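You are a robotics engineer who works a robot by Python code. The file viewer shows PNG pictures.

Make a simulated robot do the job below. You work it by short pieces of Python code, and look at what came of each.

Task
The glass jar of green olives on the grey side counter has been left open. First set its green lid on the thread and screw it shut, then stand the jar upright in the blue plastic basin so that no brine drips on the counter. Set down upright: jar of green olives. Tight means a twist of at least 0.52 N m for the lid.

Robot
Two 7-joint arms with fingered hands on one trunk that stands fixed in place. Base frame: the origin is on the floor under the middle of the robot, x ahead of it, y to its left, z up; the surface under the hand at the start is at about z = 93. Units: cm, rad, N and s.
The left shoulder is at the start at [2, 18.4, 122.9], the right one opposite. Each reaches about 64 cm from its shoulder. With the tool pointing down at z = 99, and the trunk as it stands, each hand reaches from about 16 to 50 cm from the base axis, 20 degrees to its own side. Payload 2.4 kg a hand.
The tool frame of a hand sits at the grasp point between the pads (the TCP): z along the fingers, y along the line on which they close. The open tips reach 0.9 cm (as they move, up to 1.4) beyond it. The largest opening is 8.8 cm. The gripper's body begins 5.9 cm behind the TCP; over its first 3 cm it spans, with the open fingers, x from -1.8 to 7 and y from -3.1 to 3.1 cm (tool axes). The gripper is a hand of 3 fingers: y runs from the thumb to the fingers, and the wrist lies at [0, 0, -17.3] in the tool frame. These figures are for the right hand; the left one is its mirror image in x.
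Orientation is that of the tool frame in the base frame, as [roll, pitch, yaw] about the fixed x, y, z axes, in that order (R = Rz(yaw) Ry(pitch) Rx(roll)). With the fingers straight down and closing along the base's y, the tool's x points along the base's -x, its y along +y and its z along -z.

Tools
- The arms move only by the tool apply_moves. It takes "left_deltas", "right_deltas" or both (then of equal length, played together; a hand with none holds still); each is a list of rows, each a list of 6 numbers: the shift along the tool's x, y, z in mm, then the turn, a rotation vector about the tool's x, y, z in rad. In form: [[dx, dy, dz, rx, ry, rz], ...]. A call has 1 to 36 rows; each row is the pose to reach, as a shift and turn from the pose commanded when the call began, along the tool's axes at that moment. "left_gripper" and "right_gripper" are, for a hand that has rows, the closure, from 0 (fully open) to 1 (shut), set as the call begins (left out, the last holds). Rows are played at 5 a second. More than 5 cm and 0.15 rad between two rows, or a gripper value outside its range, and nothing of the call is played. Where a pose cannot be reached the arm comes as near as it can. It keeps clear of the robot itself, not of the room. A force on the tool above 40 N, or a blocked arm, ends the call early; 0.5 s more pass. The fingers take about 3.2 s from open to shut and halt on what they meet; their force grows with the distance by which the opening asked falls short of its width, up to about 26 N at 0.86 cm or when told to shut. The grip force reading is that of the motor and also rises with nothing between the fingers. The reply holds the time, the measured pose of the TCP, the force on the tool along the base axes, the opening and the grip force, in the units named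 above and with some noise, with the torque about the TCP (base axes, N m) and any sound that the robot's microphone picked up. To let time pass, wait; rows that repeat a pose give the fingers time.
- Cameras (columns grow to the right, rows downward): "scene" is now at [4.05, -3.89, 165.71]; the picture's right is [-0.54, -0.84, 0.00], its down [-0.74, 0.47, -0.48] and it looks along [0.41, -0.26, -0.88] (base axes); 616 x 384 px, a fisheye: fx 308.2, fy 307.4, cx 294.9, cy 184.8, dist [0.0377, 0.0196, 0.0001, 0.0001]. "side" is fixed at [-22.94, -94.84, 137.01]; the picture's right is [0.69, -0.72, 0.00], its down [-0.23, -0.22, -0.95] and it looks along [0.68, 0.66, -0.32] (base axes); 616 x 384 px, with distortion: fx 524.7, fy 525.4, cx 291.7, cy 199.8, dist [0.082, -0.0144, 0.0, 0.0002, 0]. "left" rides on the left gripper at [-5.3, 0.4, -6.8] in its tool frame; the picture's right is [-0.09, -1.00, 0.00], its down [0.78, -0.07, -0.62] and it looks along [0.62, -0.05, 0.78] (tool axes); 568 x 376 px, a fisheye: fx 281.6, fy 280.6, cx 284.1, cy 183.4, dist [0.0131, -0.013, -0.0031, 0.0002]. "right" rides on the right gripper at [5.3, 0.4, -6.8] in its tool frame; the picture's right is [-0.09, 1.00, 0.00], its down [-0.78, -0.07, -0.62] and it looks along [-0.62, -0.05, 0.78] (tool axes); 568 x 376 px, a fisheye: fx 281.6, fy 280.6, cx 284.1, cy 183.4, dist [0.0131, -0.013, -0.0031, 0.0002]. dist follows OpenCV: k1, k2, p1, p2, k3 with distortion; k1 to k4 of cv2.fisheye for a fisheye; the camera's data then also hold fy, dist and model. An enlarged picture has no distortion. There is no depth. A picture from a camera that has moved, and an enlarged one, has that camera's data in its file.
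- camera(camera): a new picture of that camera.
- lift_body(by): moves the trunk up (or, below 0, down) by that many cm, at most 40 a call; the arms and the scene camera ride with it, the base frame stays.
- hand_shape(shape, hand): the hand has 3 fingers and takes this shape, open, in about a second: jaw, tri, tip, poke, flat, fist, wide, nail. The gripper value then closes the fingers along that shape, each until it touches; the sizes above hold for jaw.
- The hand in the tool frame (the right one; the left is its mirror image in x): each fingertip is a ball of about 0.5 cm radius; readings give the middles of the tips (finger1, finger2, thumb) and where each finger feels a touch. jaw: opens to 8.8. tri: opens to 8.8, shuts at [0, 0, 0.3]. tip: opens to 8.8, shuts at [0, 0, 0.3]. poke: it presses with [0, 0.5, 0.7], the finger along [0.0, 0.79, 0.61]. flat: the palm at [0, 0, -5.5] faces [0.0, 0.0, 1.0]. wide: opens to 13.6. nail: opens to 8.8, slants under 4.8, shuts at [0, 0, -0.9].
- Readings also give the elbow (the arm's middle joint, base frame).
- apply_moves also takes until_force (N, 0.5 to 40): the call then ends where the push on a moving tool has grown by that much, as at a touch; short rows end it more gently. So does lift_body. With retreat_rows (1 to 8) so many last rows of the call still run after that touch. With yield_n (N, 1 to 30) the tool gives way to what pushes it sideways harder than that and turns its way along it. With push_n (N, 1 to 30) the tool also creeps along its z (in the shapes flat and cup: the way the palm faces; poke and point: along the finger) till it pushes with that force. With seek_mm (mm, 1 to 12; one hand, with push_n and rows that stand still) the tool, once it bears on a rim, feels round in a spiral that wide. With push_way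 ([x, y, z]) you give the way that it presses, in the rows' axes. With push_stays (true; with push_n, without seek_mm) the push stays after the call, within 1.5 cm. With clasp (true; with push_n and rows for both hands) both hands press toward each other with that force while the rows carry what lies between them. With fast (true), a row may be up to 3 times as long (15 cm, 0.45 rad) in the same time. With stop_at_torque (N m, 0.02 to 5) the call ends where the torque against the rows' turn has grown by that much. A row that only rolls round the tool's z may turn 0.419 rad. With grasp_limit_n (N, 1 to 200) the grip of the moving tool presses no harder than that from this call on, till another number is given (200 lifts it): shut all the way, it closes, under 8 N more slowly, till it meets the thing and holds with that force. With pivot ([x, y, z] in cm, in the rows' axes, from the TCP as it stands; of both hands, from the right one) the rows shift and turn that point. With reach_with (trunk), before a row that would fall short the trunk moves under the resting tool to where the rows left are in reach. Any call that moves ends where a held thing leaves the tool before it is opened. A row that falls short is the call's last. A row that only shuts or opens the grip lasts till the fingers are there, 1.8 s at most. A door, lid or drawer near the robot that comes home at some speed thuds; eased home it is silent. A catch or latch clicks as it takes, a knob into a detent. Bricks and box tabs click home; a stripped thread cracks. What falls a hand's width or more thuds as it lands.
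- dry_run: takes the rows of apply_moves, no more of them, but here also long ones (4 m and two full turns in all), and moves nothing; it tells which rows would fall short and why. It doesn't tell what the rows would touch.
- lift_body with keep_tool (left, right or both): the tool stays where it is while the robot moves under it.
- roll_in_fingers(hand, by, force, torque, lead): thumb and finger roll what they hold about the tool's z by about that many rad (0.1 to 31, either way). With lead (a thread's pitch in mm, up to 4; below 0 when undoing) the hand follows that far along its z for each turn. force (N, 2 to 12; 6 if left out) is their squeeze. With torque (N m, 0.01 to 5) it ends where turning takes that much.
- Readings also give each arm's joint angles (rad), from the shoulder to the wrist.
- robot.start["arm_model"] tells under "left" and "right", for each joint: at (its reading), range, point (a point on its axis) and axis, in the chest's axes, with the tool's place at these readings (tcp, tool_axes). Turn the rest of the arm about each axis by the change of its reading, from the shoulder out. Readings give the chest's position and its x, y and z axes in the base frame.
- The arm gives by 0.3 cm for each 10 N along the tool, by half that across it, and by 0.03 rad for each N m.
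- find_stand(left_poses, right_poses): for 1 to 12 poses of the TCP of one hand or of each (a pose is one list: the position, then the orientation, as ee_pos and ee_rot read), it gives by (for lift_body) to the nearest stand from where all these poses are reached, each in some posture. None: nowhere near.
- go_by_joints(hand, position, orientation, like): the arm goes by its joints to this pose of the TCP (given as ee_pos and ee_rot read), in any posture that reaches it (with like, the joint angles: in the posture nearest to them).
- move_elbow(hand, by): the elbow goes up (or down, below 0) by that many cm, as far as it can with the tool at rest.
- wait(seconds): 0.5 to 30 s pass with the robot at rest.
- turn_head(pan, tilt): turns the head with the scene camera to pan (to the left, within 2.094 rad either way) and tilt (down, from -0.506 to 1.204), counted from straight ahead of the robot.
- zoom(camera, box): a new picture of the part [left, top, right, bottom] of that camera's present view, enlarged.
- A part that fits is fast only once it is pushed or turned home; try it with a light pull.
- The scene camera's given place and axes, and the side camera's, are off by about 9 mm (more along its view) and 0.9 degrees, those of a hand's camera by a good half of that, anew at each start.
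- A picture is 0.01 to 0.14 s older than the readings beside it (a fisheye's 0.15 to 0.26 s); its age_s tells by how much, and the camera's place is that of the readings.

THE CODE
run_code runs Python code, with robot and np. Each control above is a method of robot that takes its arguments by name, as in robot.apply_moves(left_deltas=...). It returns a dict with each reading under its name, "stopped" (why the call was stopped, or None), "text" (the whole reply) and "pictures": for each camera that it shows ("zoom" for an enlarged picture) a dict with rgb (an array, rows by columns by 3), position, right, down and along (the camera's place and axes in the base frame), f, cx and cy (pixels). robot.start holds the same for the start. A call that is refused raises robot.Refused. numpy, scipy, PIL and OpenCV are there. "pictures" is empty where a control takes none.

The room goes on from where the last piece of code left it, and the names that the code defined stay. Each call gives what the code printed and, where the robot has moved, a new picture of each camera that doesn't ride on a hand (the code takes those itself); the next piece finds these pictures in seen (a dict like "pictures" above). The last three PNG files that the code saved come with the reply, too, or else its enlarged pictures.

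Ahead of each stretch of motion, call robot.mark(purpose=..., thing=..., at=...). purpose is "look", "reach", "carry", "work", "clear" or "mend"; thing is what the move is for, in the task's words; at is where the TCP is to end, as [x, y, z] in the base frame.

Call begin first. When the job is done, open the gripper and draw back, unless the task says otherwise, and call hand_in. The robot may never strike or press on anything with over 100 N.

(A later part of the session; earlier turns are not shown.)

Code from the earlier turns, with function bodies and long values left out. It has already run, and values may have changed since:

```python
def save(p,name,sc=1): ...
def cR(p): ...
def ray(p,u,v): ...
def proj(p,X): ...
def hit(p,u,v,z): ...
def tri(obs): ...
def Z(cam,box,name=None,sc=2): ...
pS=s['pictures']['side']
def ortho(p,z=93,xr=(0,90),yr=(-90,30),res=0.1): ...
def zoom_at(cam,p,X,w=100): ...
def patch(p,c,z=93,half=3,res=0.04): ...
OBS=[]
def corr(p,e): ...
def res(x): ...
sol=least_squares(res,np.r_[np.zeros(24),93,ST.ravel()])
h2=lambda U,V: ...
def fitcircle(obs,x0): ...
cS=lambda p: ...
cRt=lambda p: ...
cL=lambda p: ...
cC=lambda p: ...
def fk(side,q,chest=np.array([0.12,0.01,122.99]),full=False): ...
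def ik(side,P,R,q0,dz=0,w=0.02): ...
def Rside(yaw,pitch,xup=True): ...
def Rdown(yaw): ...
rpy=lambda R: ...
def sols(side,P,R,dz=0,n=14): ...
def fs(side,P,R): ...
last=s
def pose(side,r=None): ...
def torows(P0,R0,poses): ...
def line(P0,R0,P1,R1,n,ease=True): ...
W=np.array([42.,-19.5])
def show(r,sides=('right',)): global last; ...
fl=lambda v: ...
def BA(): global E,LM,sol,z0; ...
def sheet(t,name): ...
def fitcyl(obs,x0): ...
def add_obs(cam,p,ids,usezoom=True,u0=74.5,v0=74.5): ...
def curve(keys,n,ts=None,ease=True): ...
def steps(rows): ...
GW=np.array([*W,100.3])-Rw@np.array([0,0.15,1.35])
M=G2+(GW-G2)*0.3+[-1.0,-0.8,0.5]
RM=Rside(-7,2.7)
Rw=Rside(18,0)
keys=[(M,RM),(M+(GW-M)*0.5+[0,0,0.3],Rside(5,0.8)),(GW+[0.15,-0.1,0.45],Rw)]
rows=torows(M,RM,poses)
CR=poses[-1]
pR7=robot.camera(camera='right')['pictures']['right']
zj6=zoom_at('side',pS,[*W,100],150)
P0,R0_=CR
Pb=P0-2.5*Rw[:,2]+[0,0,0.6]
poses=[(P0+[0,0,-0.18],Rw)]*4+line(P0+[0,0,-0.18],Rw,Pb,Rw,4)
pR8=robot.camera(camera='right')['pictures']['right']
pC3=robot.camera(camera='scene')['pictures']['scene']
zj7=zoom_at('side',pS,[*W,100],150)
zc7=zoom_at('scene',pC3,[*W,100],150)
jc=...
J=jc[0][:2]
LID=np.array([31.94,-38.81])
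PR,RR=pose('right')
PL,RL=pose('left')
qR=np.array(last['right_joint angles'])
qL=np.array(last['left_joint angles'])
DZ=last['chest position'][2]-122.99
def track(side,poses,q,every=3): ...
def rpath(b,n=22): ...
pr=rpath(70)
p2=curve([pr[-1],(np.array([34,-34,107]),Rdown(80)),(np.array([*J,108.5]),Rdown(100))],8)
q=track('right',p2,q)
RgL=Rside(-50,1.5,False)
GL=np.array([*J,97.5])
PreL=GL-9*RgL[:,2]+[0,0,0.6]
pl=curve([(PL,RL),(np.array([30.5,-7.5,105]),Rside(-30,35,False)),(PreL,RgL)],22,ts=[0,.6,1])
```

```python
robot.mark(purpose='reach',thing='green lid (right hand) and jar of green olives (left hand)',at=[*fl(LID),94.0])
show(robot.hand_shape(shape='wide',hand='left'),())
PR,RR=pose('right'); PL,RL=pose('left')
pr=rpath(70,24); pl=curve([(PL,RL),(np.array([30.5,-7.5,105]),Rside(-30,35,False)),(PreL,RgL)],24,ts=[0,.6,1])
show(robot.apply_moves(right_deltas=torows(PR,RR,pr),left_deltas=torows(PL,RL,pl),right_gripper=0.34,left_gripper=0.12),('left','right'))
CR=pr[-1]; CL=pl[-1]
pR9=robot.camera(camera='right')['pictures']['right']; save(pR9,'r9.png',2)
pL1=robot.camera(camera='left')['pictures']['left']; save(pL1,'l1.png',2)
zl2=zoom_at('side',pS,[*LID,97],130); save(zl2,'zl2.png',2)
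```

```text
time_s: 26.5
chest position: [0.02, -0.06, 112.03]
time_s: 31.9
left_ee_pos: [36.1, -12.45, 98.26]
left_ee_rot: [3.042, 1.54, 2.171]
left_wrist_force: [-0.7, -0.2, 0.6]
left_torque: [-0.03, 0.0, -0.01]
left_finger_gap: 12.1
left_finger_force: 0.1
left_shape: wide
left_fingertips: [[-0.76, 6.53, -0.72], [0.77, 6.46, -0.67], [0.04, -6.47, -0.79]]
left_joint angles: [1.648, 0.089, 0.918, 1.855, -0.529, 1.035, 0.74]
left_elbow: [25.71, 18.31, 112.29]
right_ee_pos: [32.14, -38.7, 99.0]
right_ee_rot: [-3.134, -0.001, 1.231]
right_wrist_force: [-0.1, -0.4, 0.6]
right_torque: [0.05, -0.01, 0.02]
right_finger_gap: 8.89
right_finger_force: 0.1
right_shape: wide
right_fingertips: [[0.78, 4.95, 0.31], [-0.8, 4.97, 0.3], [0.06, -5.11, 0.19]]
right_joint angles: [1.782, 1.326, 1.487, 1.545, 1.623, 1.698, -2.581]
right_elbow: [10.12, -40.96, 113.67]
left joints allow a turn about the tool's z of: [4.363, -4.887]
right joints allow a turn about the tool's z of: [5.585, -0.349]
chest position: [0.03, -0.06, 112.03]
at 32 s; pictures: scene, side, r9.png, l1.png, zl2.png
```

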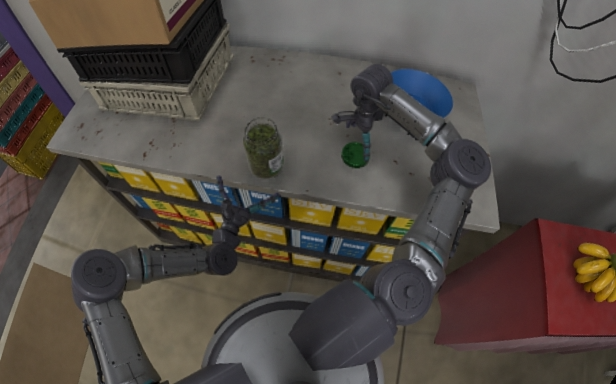

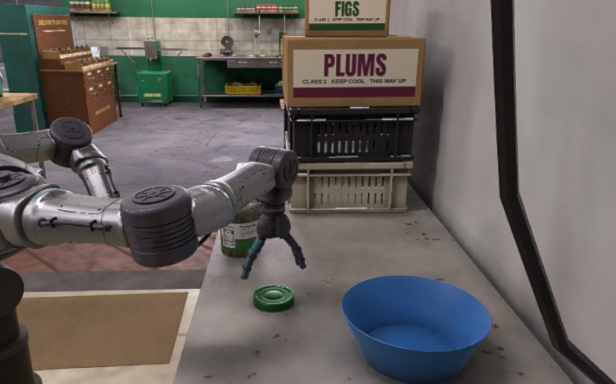

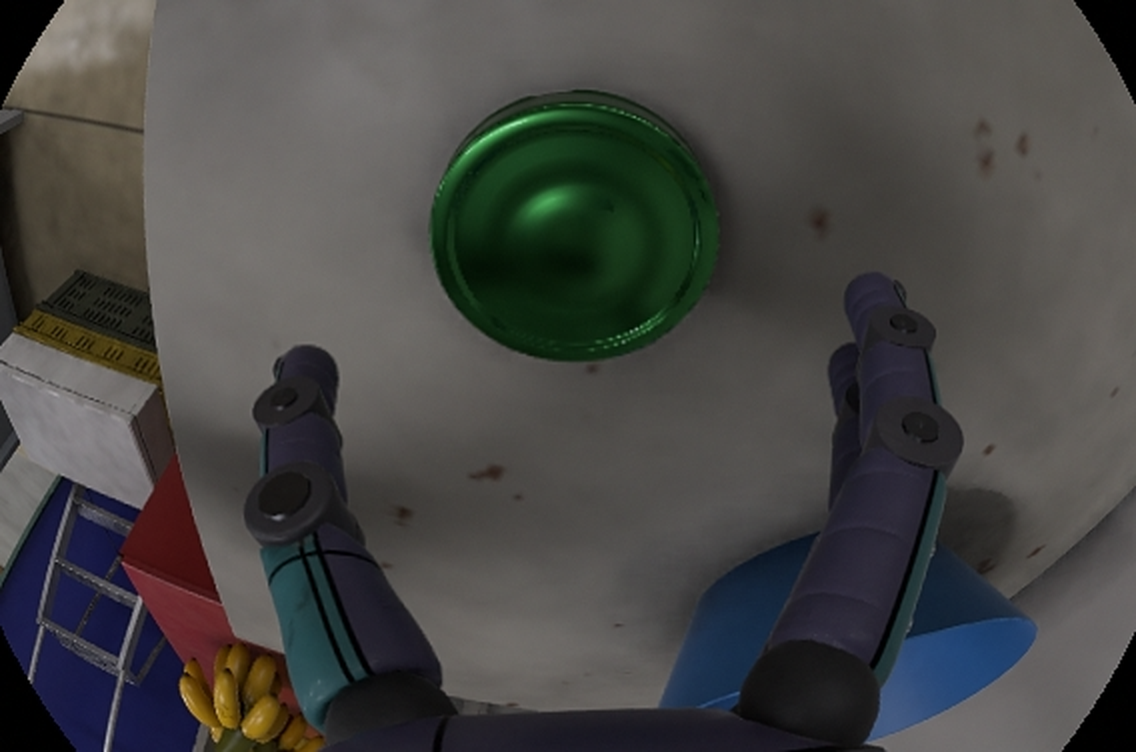

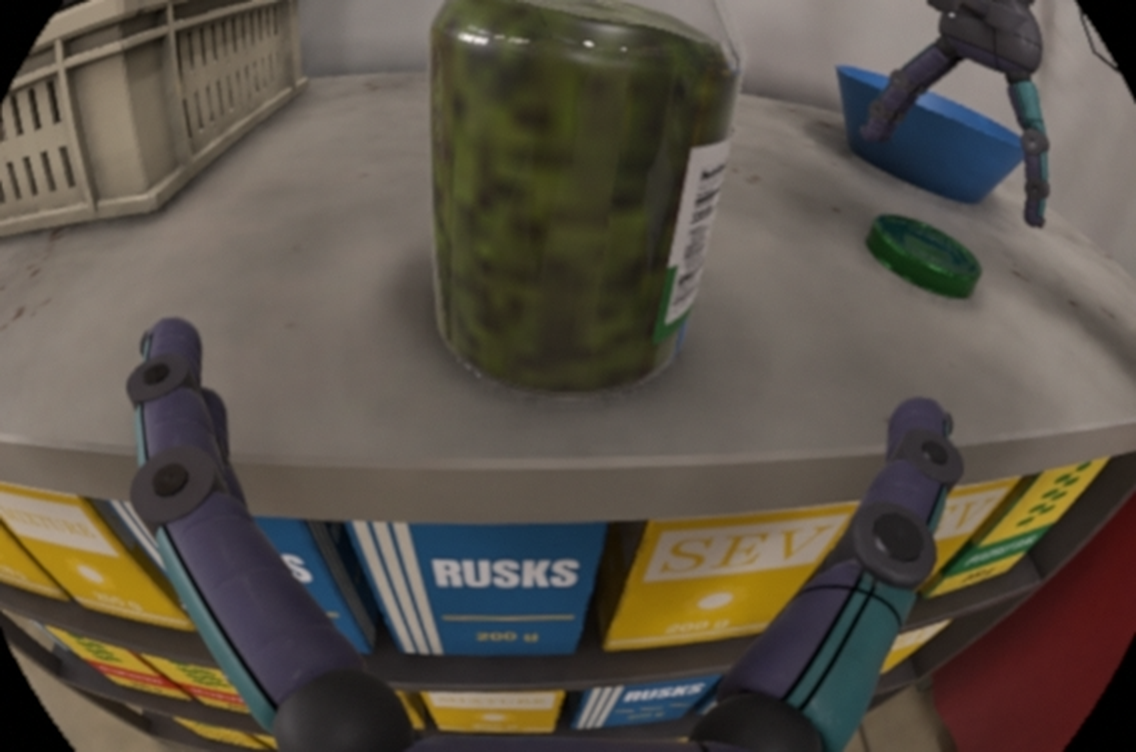

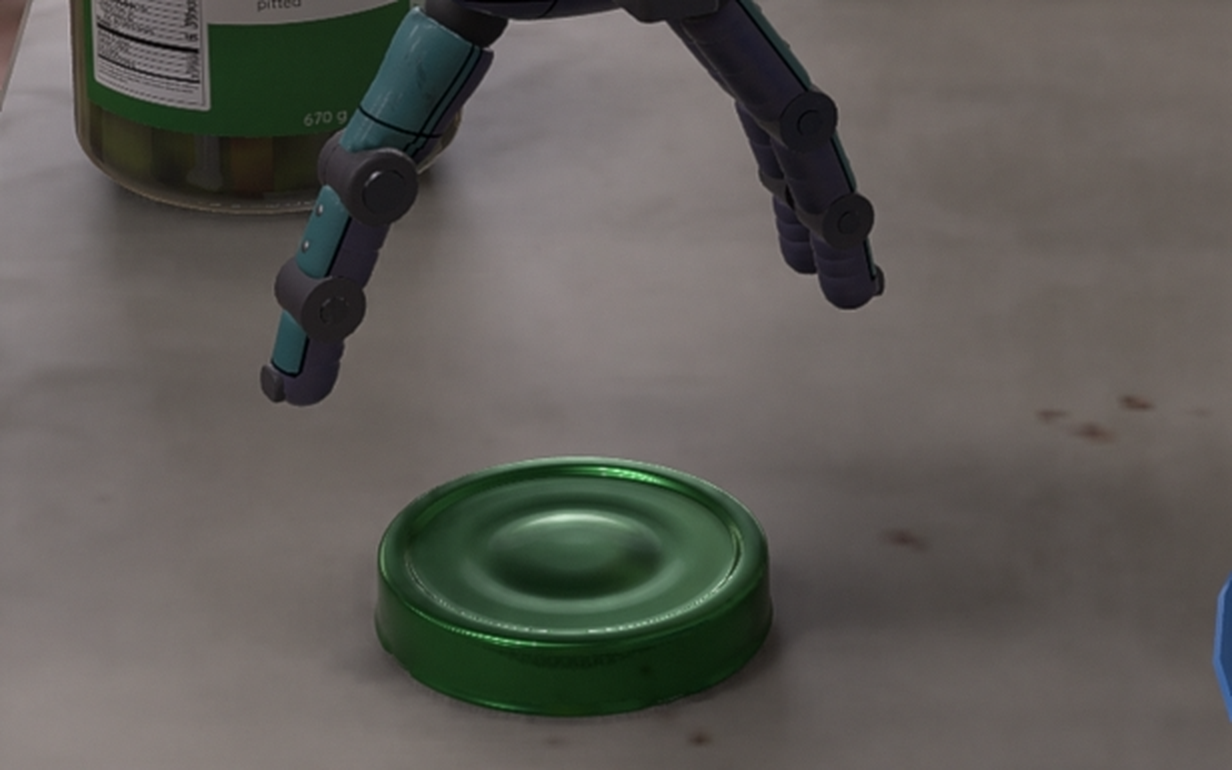

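```python
t=add_obs('right',pR9,[0,1,2,8,13])
sheet(t,'st.png'); BA()
print(sol.fun[2*len(OBS)-24:2*len(OBS)].round(1))
PR,RR=pose('right'); PL,RL=pose('left')
tips=[PR+RR@np.array(t) for t in last['right_fingertips']]
print('side tips pred',proj(cS(zl2),tips)*2+.5,'seen (803,249),(847,283),(305,376)'); print(proj(cRt(pR9),tips)*2+.5, 'seen (873,300),(855,368),(308,375)')
print('thumb tri',tri([(cS(zl2),*h2(305,376)),(cRt(pR9),*h2(308,375))]),tips[2])
print('f2 tri',tri([(cS(zl2),*h2(847,283)),(cRt(pR9),*h2(855,368))]),tips[1])
print('f1 tri',tri([(cS(zl2),*h2(803,249)),(cRt(pR9),*h2(873,300))]),tips[0])
print('lid',fitcircle([(cS(zl2),[(379,558),(768,555),(575,457),(570,648)]),(cRt(pR9),[(430,232),(719,232),(575,102),(580,361),(470,318),(682,318)])],[32,-38,94,3]))
print(fitcyl([(cL(pL1),(431,150)),(cL(pL1),(729,160)),(cS(zj7),(398,450)),(cS(zj7),(742,450))],[*J,4.2]))
```

```text
{'right': array([-0.101, -0.144, -0.52 , -0.002, -0.013,  0.002]), 'left': array([ 0.084, -0.524, -0.453,  0.003,  0.003,  0.006]), 'side': array([-0.033, -0.246, -0.371,  0.001,  0.01 ,  0.003]), 'scene': array([-0.374,  0.89 ,  0.26 ,  0.016, -0.005,  0.012])} 92.84604671130742 32.37590600124886 50 [0.031 0.017 0.027 0.015 0.02 ]
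[ 0.9  0.2  0.1  1.2 -0.3  0.3 -2.2 -2.6 -0.6 -1.   0.4  0.3  1.2 -0.
  0.4  0.4  0.1 -0.8 -0.3 -0.2 -0.3  1.5  0.2  0.4]
side tips pred [[804.849 240.97 ]
 [847.324 274.387]
 [302.333 362.689]] seen (803,249),(847,283),(305,376)
[[871.857 300.212]
 [854.811 372.968]
 [302.854 378.069]] seen (873,300),(855,368),(308,375)
thumb tri (array([ 27.306, -37.028,  98.646]), [np.float64(0.00694086414484519), np.float64(0.006940864144840126)]) [ 27.341 -36.94   98.849]
f2 tri (array([ 36.587, -41.11 ,  98.51 ]), [np.float64(0.034067773601909386), np.float64(0.034067773601899415)]) [ 36.557 -41.11   98.661]
f1 tri (array([ 37.06 , -39.642,  98.555]), [np.float64(0.06674016969291659), np.float64(0.06674016969291648)]) [ 37.065 -39.613  98.653]
lid (array([ 31.915, -38.795,  94.16 ,   3.432]), np.float64(0.03569635686165329))
(array([ 41.75 , -19.549,   4.19 ]), array([-0.003, -0.003,  0.004,  0.002]))
at 32 s; pictures: st.png
```

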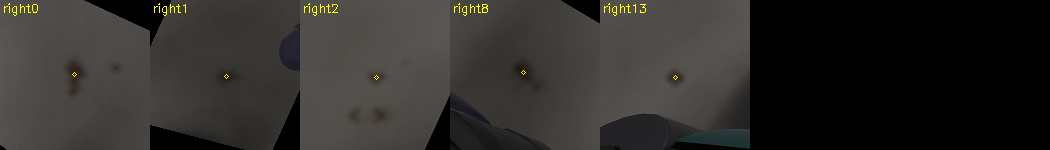

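```python
def toolpt(p,P,R,uv,x):
    d=R.T@ray(p,*h2(*uv)); o=R.T@(p['position']-P); return o+d*(x-o[0])/d[0]
for n,uv,x in (('tPIP',(285,494),.75),('tDIP',(283,399),.68),('tbase',(385,735),0),('fPIP',(920,428),1.52),('fDIP',(903,324),1.47),('fbase',(810,700),.8)):
    print(n,toolpt(cRt(pR9),PR,RR,uv,x))
print('gripping the jar earlier')
for n,uv,x in (('tPIP',(270,501),.75),('tDIP',(305,395),.68),('fPIP',(922,429),1.52),('fDIP',(897,322),1.47)):
    print(n,toolpt(cRt(pR9),PR,RR,uv,x))
```

```text
tPIP [ 0.75  -3.763 -3.1  ]
tDIP [ 0.68  -4.674 -1.119]
tbase [ 0.    -2.065 -5.786]
fPIP [ 1.52   3.748 -3.354]
fDIP [ 1.47   4.519 -1.365]
fbase [ 0.8    1.961 -5.777]
gripping the jar earlier
tPIP [ 0.75  -3.953 -3.221]
tDIP [ 0.68  -4.281 -1.053]
fPIP [ 1.52   3.766 -3.372]
fDIP [ 1.47   4.447 -1.311]
at 32 s; pictures: none, as the robot has not moved
```

```python
J=np.array([41.77,-19.52]); GL=np.array([*J,97.5])-0.1*RgL[:,2]
GR=np.array([31.85,-38.82,94.22])
pr=line(*CR,GR,Rdown(70),9); pl=line(*CL,GL,RgL,9)
show(robot.apply_moves(right_deltas=torows(*CR,pr),left_deltas=torows(*CL,pl),right_gripper=0.39),('left','right'))
CR=pr[-1]; CL=pl[-1]
pR10=robot.camera(camera='right')['pictures']['right']; save(pR10,'r10.png',2)
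pL2=robot.camera(camera='left')['pictures']['left']; save(pL2,'l2.png',2)
zl3=zoom_at('side',pS,[*LID,97],130); save(zl3,'zl3.png',2)
```

```text
time_s: 33.9
left_ee_pos: [41.87, -19.29, 97.5]
left_ee_rot: [3.044, 1.538, 2.175]
left_wrist_force: [0.5, -0.8, -0.4]
left_torque: [-0.01, 0.01, -0.01]
left_finger_gap: 12.1
left_finger_force: 0.0
left_shape: wide
left_fingertips: [[-0.76, 6.53, -0.72], [0.77, 6.46, -0.67], [0.04, -6.47, -0.79]]
left_joint angles: [1.534, -0.176, 0.974, 1.265, -0.552, 0.74, 0.876]
left_elbow: [25.22, 12.24, 109.63]
right_ee_pos: [31.92, -38.9, 94.09]
right_ee_rot: [-3.134, -0.001, 1.231]
right_wrist_force: [0.7, -0.6, 0.8]
right_torque: [0.01, 0.0, -0.01]
right_finger_gap: 8.3
right_finger_force: 0.2
right_shape: wide
right_fingertips: [[0.8, 4.68, 0.43], [-0.82, 4.66, 0.39], [-0.02, -4.8, 0.23]]
right_joint angles: [1.681, 1.344, 1.414, 1.567, 1.6, 1.527, -2.578]
right_elbow: [10.26, -41.2, 112.41]
left joints allow a turn about the tool's z of: [4.189, -4.712]
right joints allow a turn about the tool's z of: [5.585, -0.349]
chest position: [0.03, -0.06, 112.03]
at 34 s; pictures: scene, side, r10.png, l2.png, zl3.png
```

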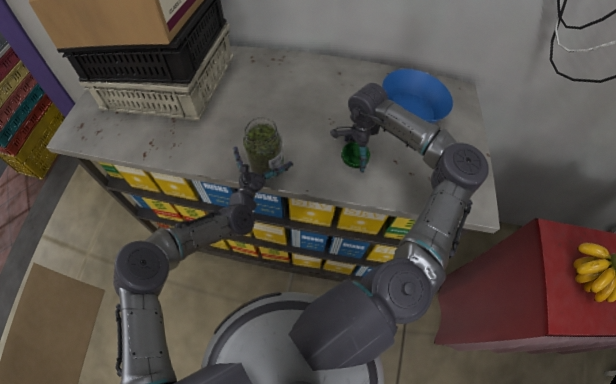

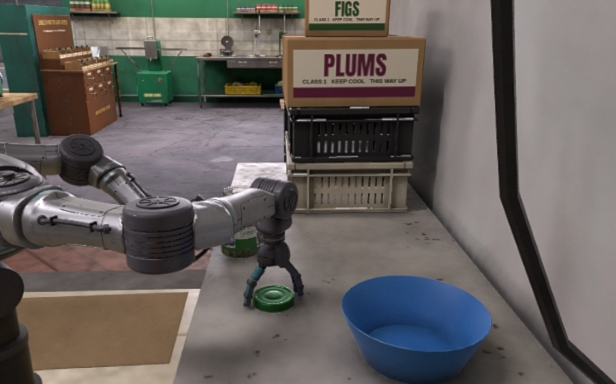

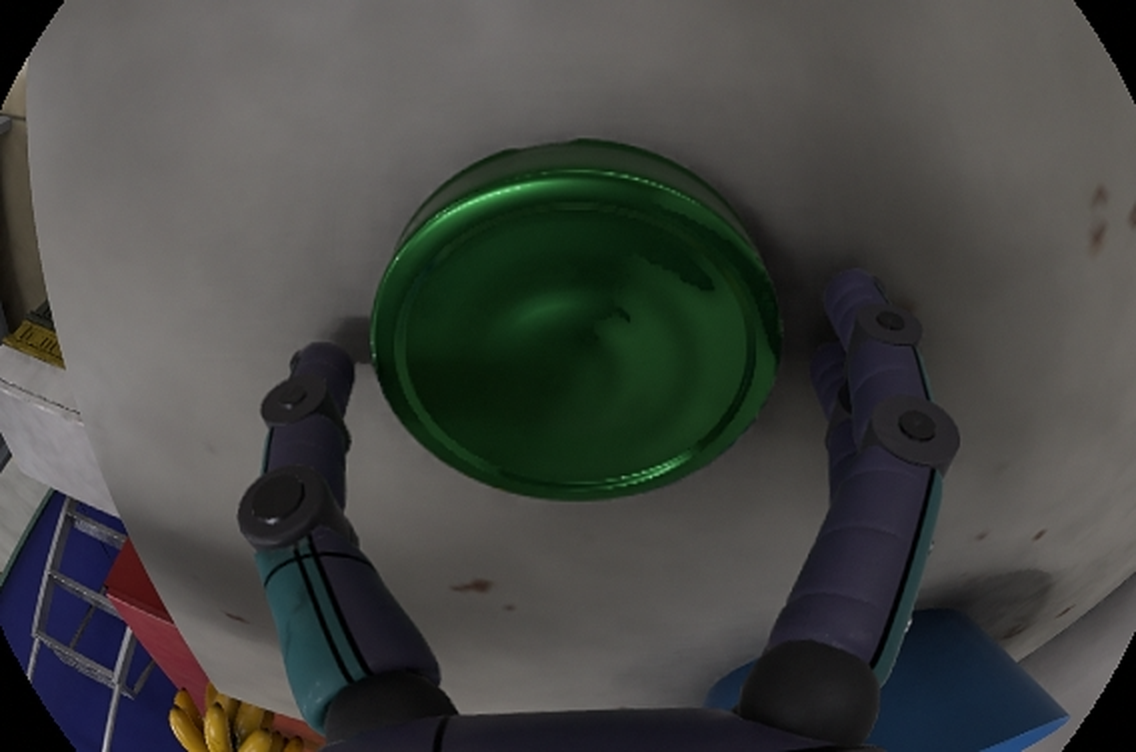

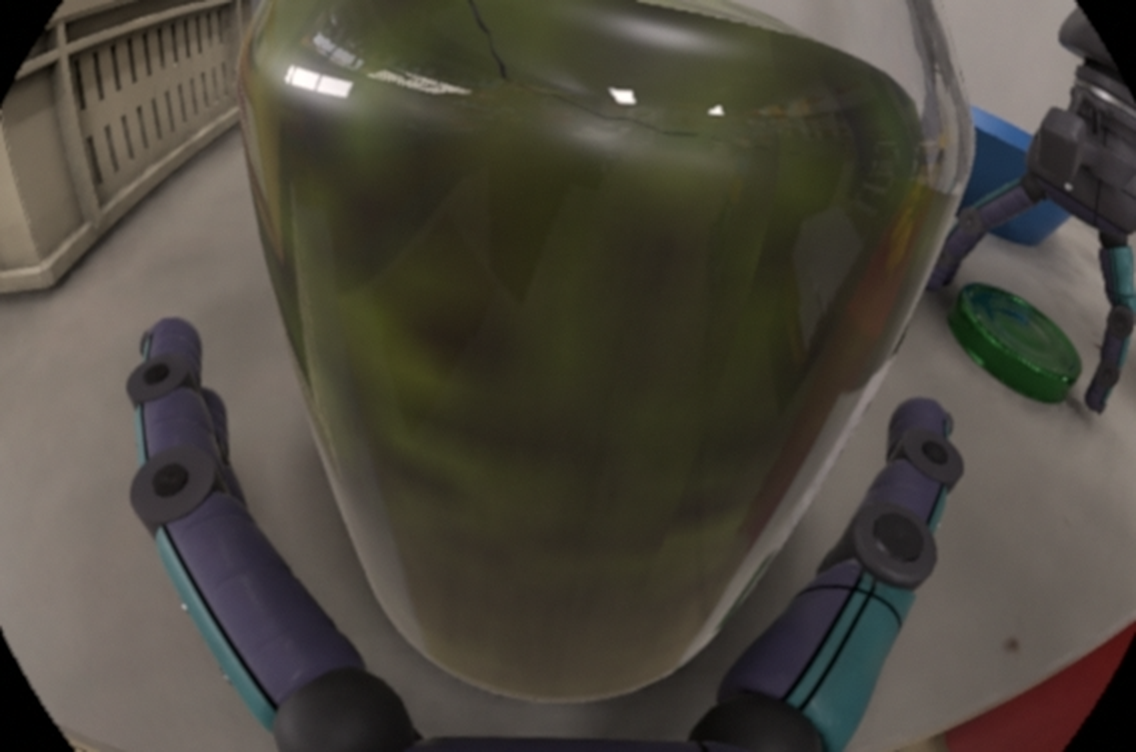

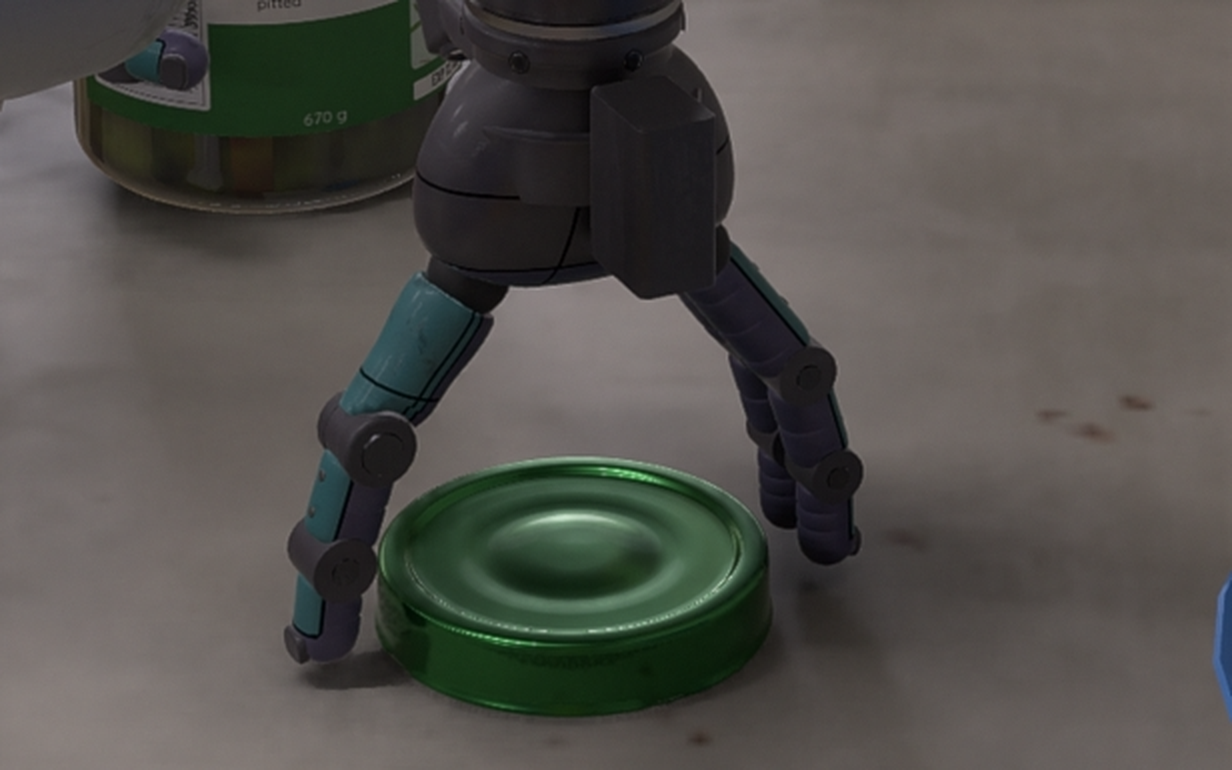

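```python
pl=[(CL[0]+RgL@np.array([0,-0.18,0]),RgL)]*9
show(robot.apply_moves(right_deltas=[[0.]*6]*9,left_deltas=torows(*CL,pl),right_gripper=1.0,left_gripper=1.0),('left','right')); CL=pl[-1]
pR11=robot.camera(camera='right')['pictures']['right']; save(pR11,'r11.png',2)
pL3=robot.camera(camera='left')['pictures']['left']; save(pL3,'l3.png',2)
zl4=zoom_at('side',pS,[*LID,97],130); save(zl4,'zl4.png',2)
```

```text
time_s: 36.2
left_ee_pos: [41.66, -19.43, 97.53]
left_ee_rot: [3.05, 1.54, 2.18]
left_wrist_force: [-2.8, 0.5, -0.5]
left_mean force: [-0.12, 0.2, 0.31]
left_torque: [-0.02, 0.01, 0.01]
left_finger_gap: 8.08
left_finger_force: 25.8
left_shape: wide
left_fingertips: [[-0.8, 4.37, 0.42], [0.81, 4.42, 0.39], [0.01, -4.39, 0.45]]
left_touch: [[-0.82, 4.24, 0.44], [0.81, 4.11, 0.4], [-0.02, -4.12, -0.3]]
left_joint angles: [1.534, -0.182, 0.972, 1.272, -0.543, 0.749, 0.867]
left_elbow: [25.45, 12.08, 109.63]
right_ee_pos: [31.89, -38.89, 94.11]
right_ee_rot: [-3.134, -0.001, 1.231]
right_wrist_force: [-0.4, -0.6, -0.1]
right_mean force: [0.02, -0.03, -0.31]
right_torque: [0.01, 0.06, 0.0]
right_finger_gap: 5.94
right_finger_force: 25.8
right_shape: wide
right_fingertips: [[0.8, 3.59, 0.43], [-0.8, 3.73, 0.34], [-0.06, -3.83, 0.29]]
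right_touch: [[0.72, 3.43, 0.31], [-0.77, 3.48, 0.32], [0.06, -3.51, -0.08]]
right_joint angles: [1.682, 1.344, 1.414, 1.567, 1.6, 1.527, -2.58]
right_elbow: [10.26, -41.2, 112.41]
left joints allow a turn about the tool's z of: [4.189, -4.712]
right joints allow a turn about the tool's z of: [5.585, -0.349]
chest position: [-0.0, -0.06, 112.03]
at 36 s; pictures: scene, side, r11.png, l3.png, zl4.png
```

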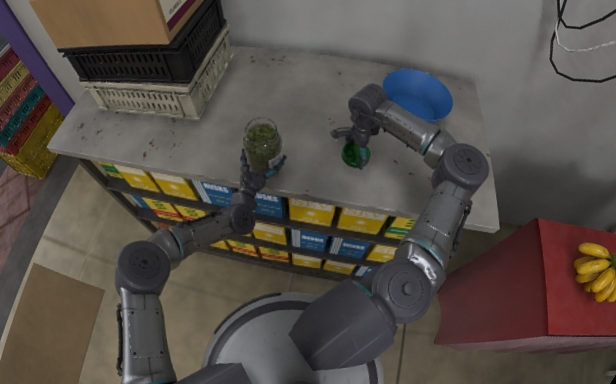

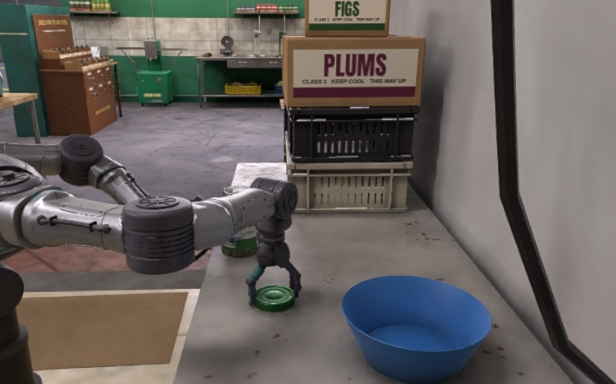

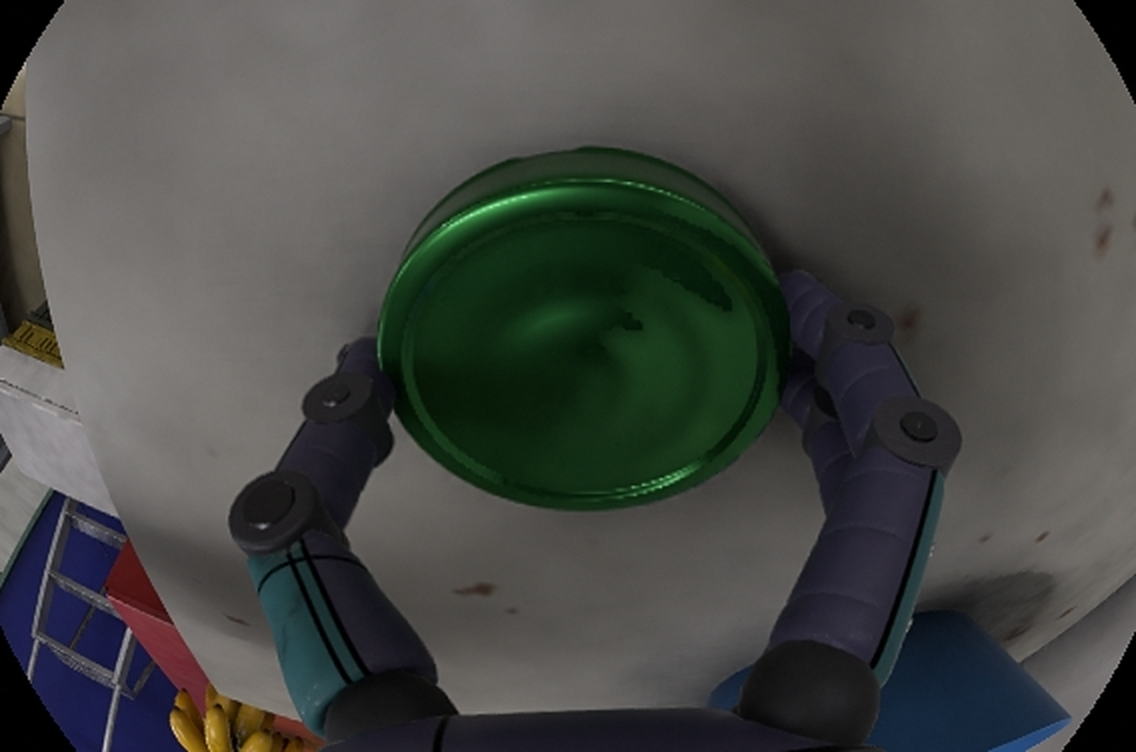

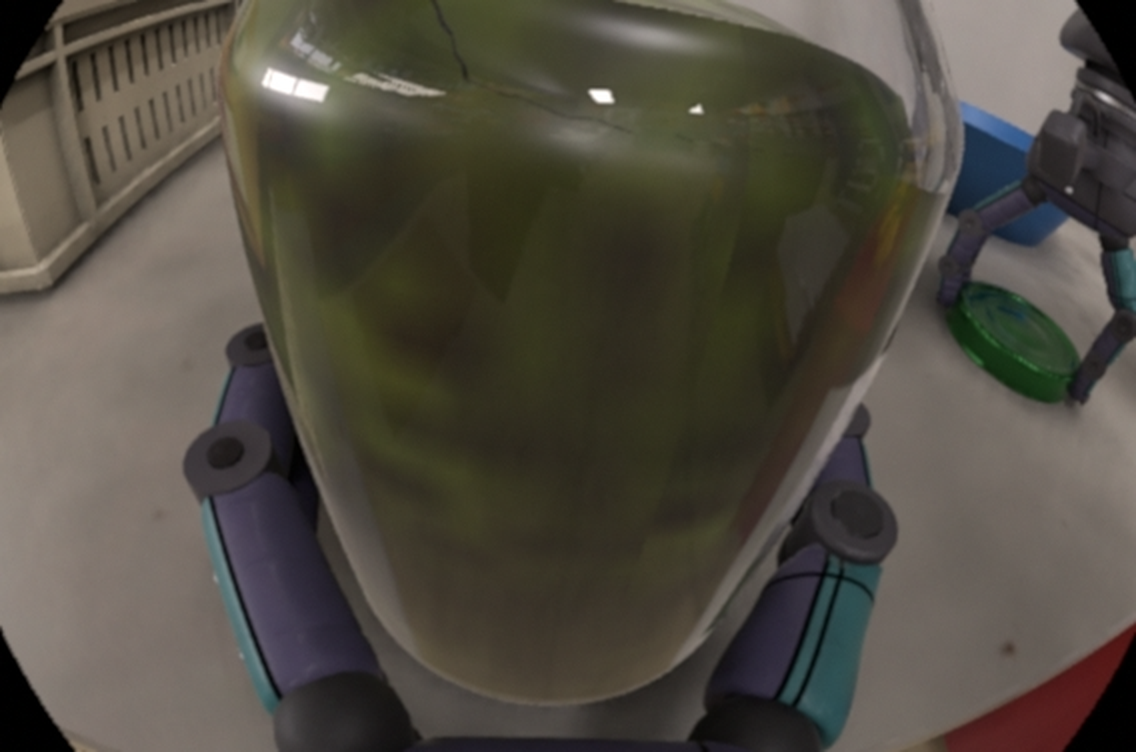

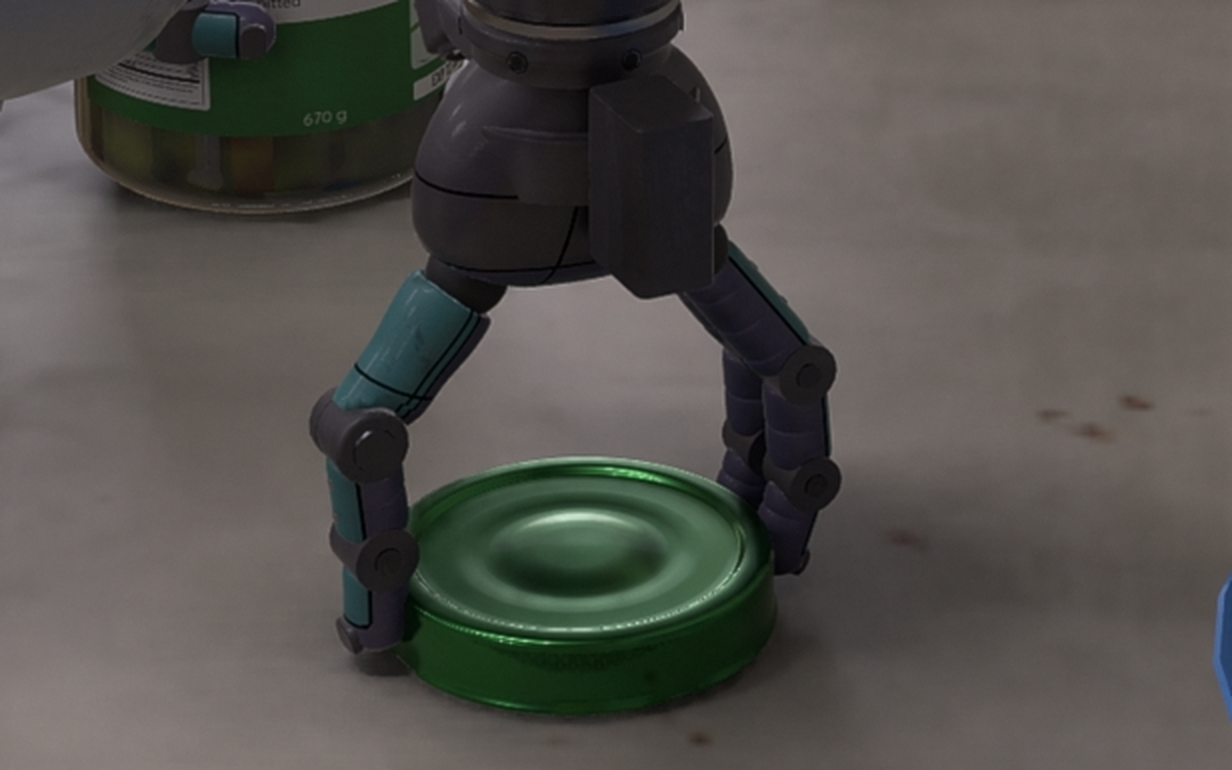

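```python
pC4=robot.camera(camera='scene')['pictures']['scene']
zc8=zoom_at('scene',pC4,[*J,103],100); save(zc8,'zc8.png',1.5)
robot.mark(purpose='carry',thing='green lid',at=[*fl(J),106.8])
HB=98
H=np.array([*J,108.9])
pr=curve([CR,(np.array([32.1,-38.2,100]),Rdown(72)),(np.array([35.5,-31.5,108.3]),Rdown(82)),(np.array([39.5,-24,109.6]),Rdown(92)),(H,Rdown(HB))],18)
rows=torows(*CR,pr); d=robot.dry_run(right_deltas=rows+torows(*CR,[(np.array([*J,106.3]),Rdown(HB-a)) for a in range(0,331,30)]))['text']; print(steps(rows),d)
d=robot.dry_run(right_deltas=rows)['text']
if d.startswith('every'):
    show(robot.apply_moves(right_deltas=rows),('left','right')); CR=pr[-1]
    pR12=robot.camera(camera='right')['pictures']['right']; save(pR12,'r12.png',2)
    zj9=zoom_at('side',pS,[*J,106],100); save(zj9,'zj9.png',2)
    zc9=zoom_at('scene',pC4,[*J,106],100); save(zc9,'zc9.png',2)
```

```text
(np.float64(29.0), np.float64(0.052)) right hand would fall short: row 26, 27, 28, 29, 30 (row 26: joint 7 at its end (1 is at the shoulder); short by 0.0 cm and 2.304 rad; another posture of the arm reaches the last pose; with reach_with the robot looks for a place from which the rows are in reach)
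right fingertips at the last pose, as now bent (base frame): [[44.1, -16.6, 105.9], [45.2, -17.8, 106.0], [38.8, -21.8, 106.0]]
time_s: 40.2
left_ee_pos: [41.7, -19.43, 97.54]
left_ee_rot: [3.047, 1.539, 2.175]
left_wrist_force: [-1.7, -1.3, 0.1]
left_torque: [0.03, 0.04, 0.02]
left_finger_gap: 7.82
left_finger_force: 26.0
left_shape: wide
left_fingertips: [[-0.8, 4.37, 0.42], [0.81, 4.42, 0.39], [0.01, -4.39, 0.45]]
left_touch: [[-0.78, 4.11, 0.41], [0.79, 4.08, 0.39], [0.0, -4.13, -0.32]]
left_joint angles: [1.534, -0.18, 0.974, 1.272, -0.541, 0.749, 0.867]
left_elbow: [25.45, 12.08, 109.63]
right_ee_pos: [41.78, -19.43, 108.85]
right_ee_rot: [-3.14, 0.0, 1.718]
right_wrist_force: [-0.1, 0.9, 0.4]
right_torque: [-0.01, -0.02, 0.01]
right_finger_gap: 5.95
right_finger_force: 26.1
right_shape: wide
right_fingertips: [[0.8, 3.59, 0.43], [-0.8, 3.73, 0.34], [-0.06, -3.83, 0.29]]
right_touch: [[0.72, 3.42, 0.47], [-0.69, 3.52, 0.37], [-0.04, -3.46, 0.05]]
right_joint angles: [1.983, 0.529, 1.431, 1.063, 1.85, 1.805, -2.747]
right_elbow: [22.18, -28.13, 120.45]
right joints allow a turn about the tool's z of: [5.934, -0.175]
chest position: [0.01, -0.06, 111.98]
at 40 s; pictures: scene, side, r12.png, zj9.png, zc9.png
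```

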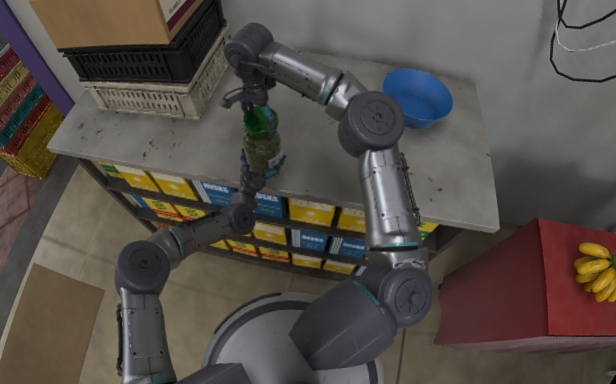

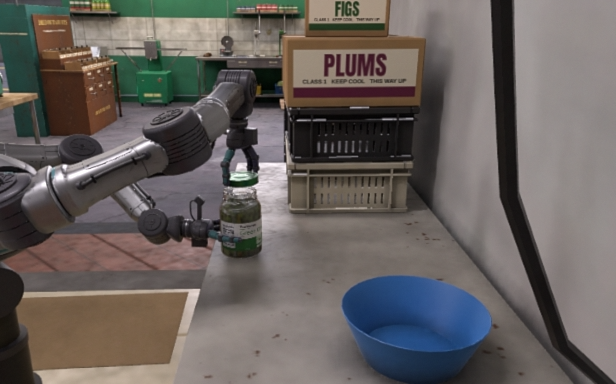

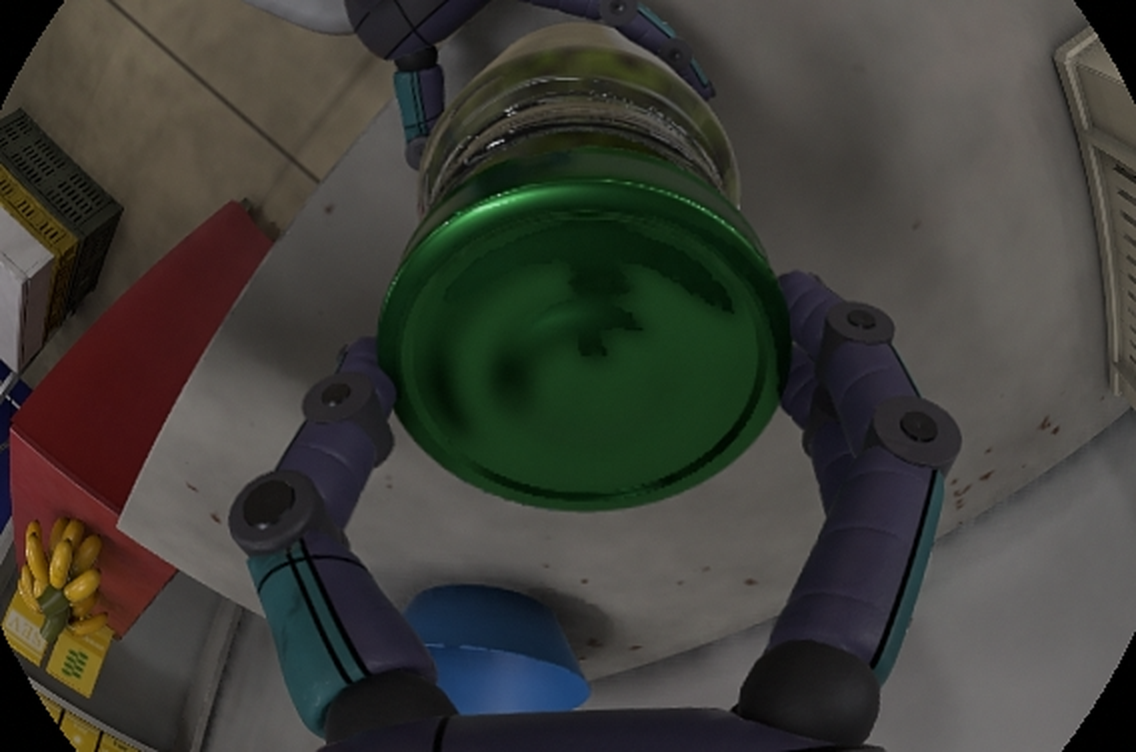

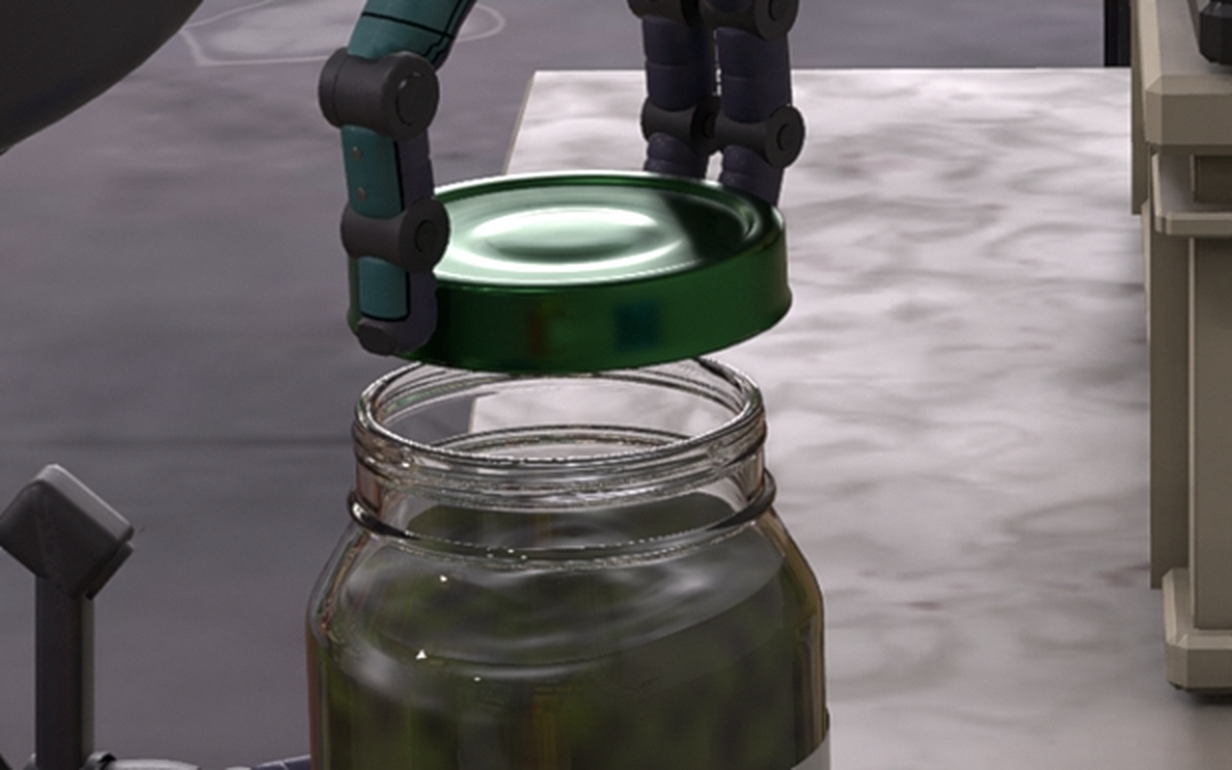

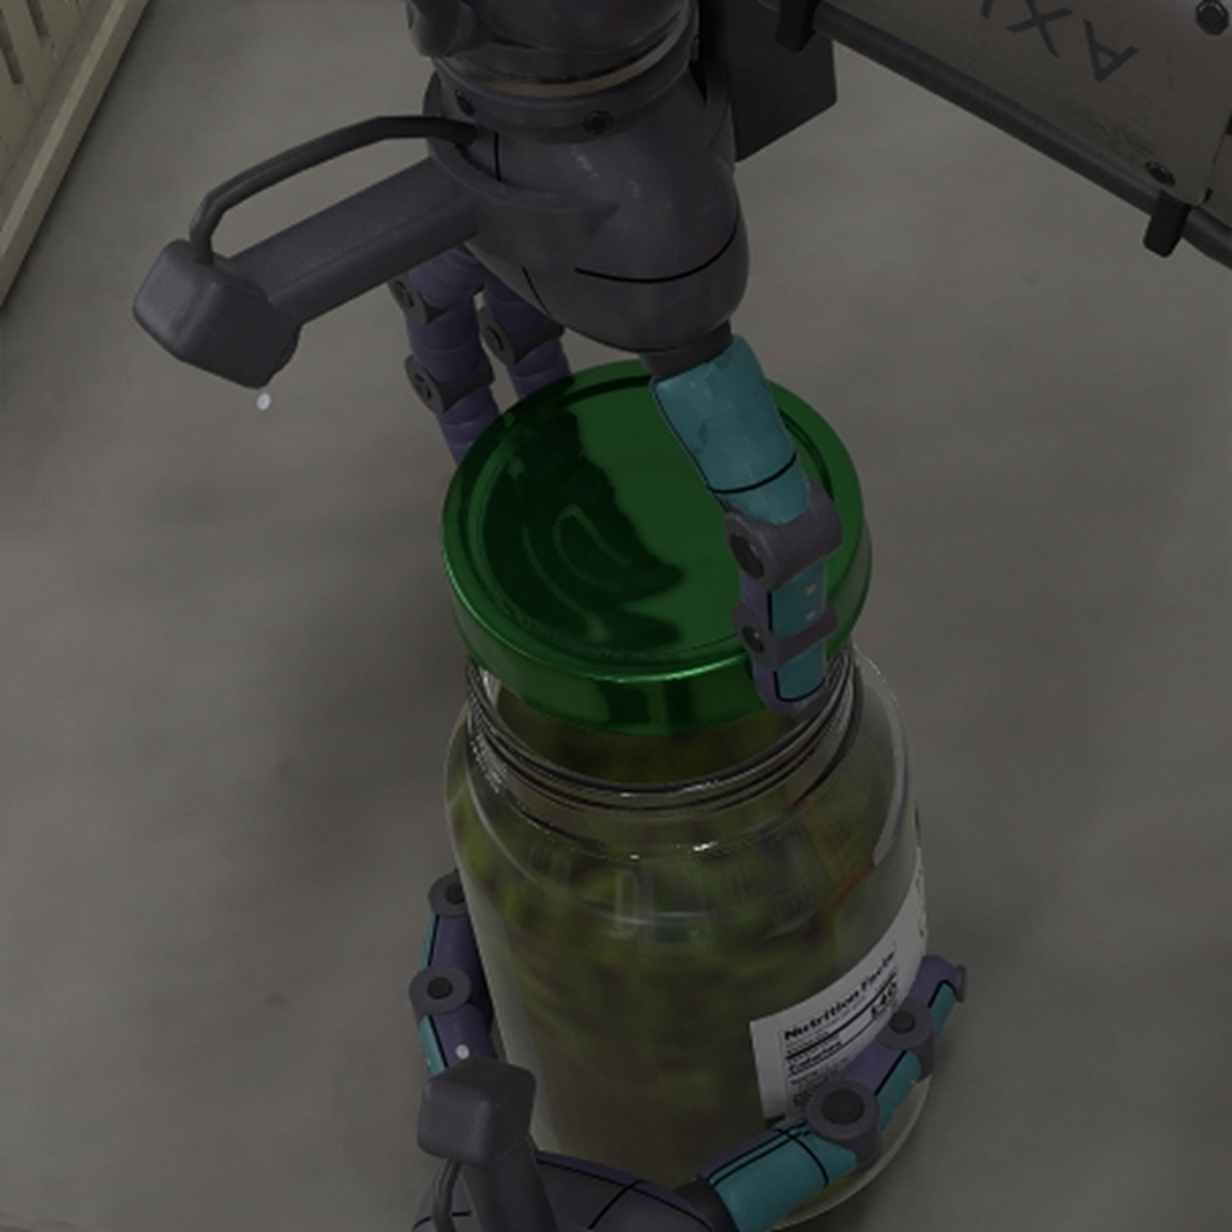

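```python
lc=fitcyl([(cS(zj9),(347,318)),(cS(zj9),(793,298)),(cC(zc9),(442,530)),(cC(zc9),(864,505))],[*J,3.4]); print('lid',lc)
nc=fitcyl([(cS(zj9),(352,430)),(cS(zj9),(767,420)),(cC(zc9),(467,670)),(cC(zc9),(858,660))],[*J,3.2]); print('neck',nc)
bc=fitcyl([(cS(zj9),(308,680)),(cS(zj9),(825,660)),(cC(zc9),(447,830)),(cC(zc9),(916,800)),(cRt(pR12),(418,195)),(cRt(pR12),(739,180))],[*J,4.2]); print('body',bc)
print(hit(cS(zj9),*h2(570,373),107.6),hit(cS(zj9),*h2(560,464),106.05))
print(robot.dry_run(right_deltas=[[0,0,25,0,0,0.35*k] for k in range(0,17)])['text'])
```

```text
lid (array([ 41.909, -19.781,   3.489]), array([ 0.05 ,  0.043, -0.046, -0.047]))
neck (array([ 41.842, -19.505,   3.319]), array([-0.007, -0.006,  0.007,  0.007]))
body (array([ 41.873, -19.584,   4.061]), array([ 0.203,  0.031,  0.326,  0.037, -0.316, -0.281]))
[ 39.903 -22.03  107.6  ] [ 39.901 -21.726 106.05 ]
every row is in reach
right fingertips at the last pose, as now bent (base frame): [[43.7, -16.3, 106.0], [44.9, -17.3, 106.1], [39.2, -22.3, 106.1]]
at 40 s; pictures: scene, side
```

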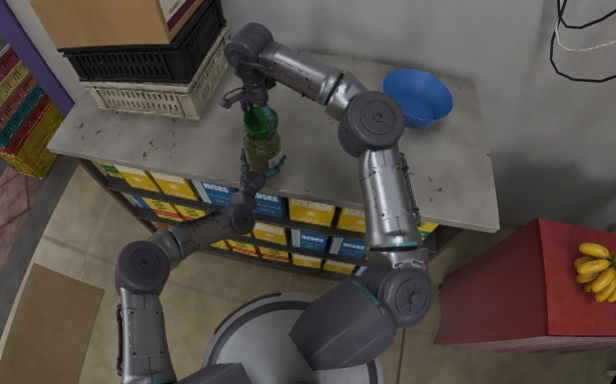

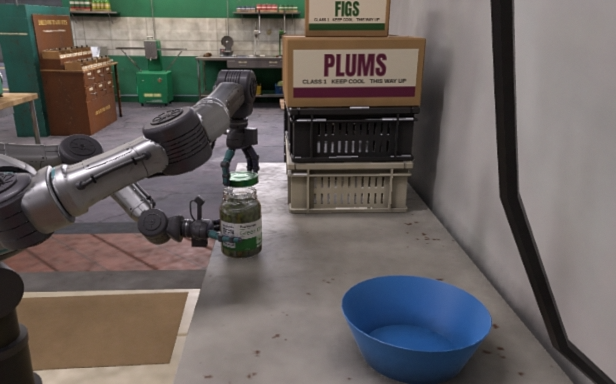

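```python
off=np.array([-0.06,0.25,0])
pr=[(CR[0]+off*min(1,d/0.7)-[0,0,d],CR[1]) for d in (0.3,0.7,1.1,1.4,1.65,1.9,2.1,2.3,2.5,2.65,2.8)]
show(robot.apply_moves(right_deltas=torows(*CR,pr),until_force=4.0),('left','right'))
pR13=robot.camera(camera='right')['pictures']['right']; save(pR13,'r13.png',2)
zj10=zoom_at('side',pS,[*J,106],100); save(zj10,'zj10.png',2)
zc10=zoom_at('scene',pC4,[*J,106],100); save(zc10,'zc10.png',2)
```

```text
time_s: 42.7
left_ee_pos: [41.71, -19.37, 97.46]
left_ee_rot: [3.041, 1.536, 2.177]
left_wrist_force: [-0.5, -0.1, 0.0]
left_torque: [0.03, 0.02, 0.13]
left_finger_gap: 7.66
left_finger_force: 26.1
left_shape: wide
left_fingertips: [[-0.79, 4.25, 0.41], [0.83, 4.3, 0.37], [-0.07, -4.45, 0.23]]
left_touch: [[-0.83, 4.12, 0.45], [0.8, 4.05, 0.36], [-0.07, -4.21, -0.41]]
left_joint angles: [1.534, -0.182, 0.974, 1.271, -0.539, 0.749, 0.866]
left_elbow: [25.45, 12.08, 109.63]
right_ee_pos: [41.63, -19.15, 106.66]
right_ee_rot: [-3.138, -0.003, 1.716]
right_wrist_force: [-0.1, 0.0, 2.7]
right_torque: [-0.04, 0.05, 0.01]
right_finger_gap: 5.9
right_finger_force: 26.0
right_shape: wide
right_fingertips: [[0.8, 3.59, 0.43], [-0.8, 3.73, 0.34], [-0.06, -3.83, 0.29]]
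right_touch: [[0.65, 3.36, 0.34], [-0.73, 3.42, 0.26], [-0.01, -3.62, -0.06]]
right_joint angles: [1.943, 0.562, 1.419, 1.143, 1.84, 1.747, -2.707]
right_elbow: [22.22, -29.14, 119.41]
right joints allow a turn about the tool's z of: [6.109, -0.175]
chest position: [-0.12, 0.03, 111.96]
stopped in row 10 (right hand): the force on the tool changed by as much as was asked; the commanded pose now lies on the row's line, as far along as the tool got
at 43 s; pictures: scene, side, r13.png, zj10.png, zc10.png
```

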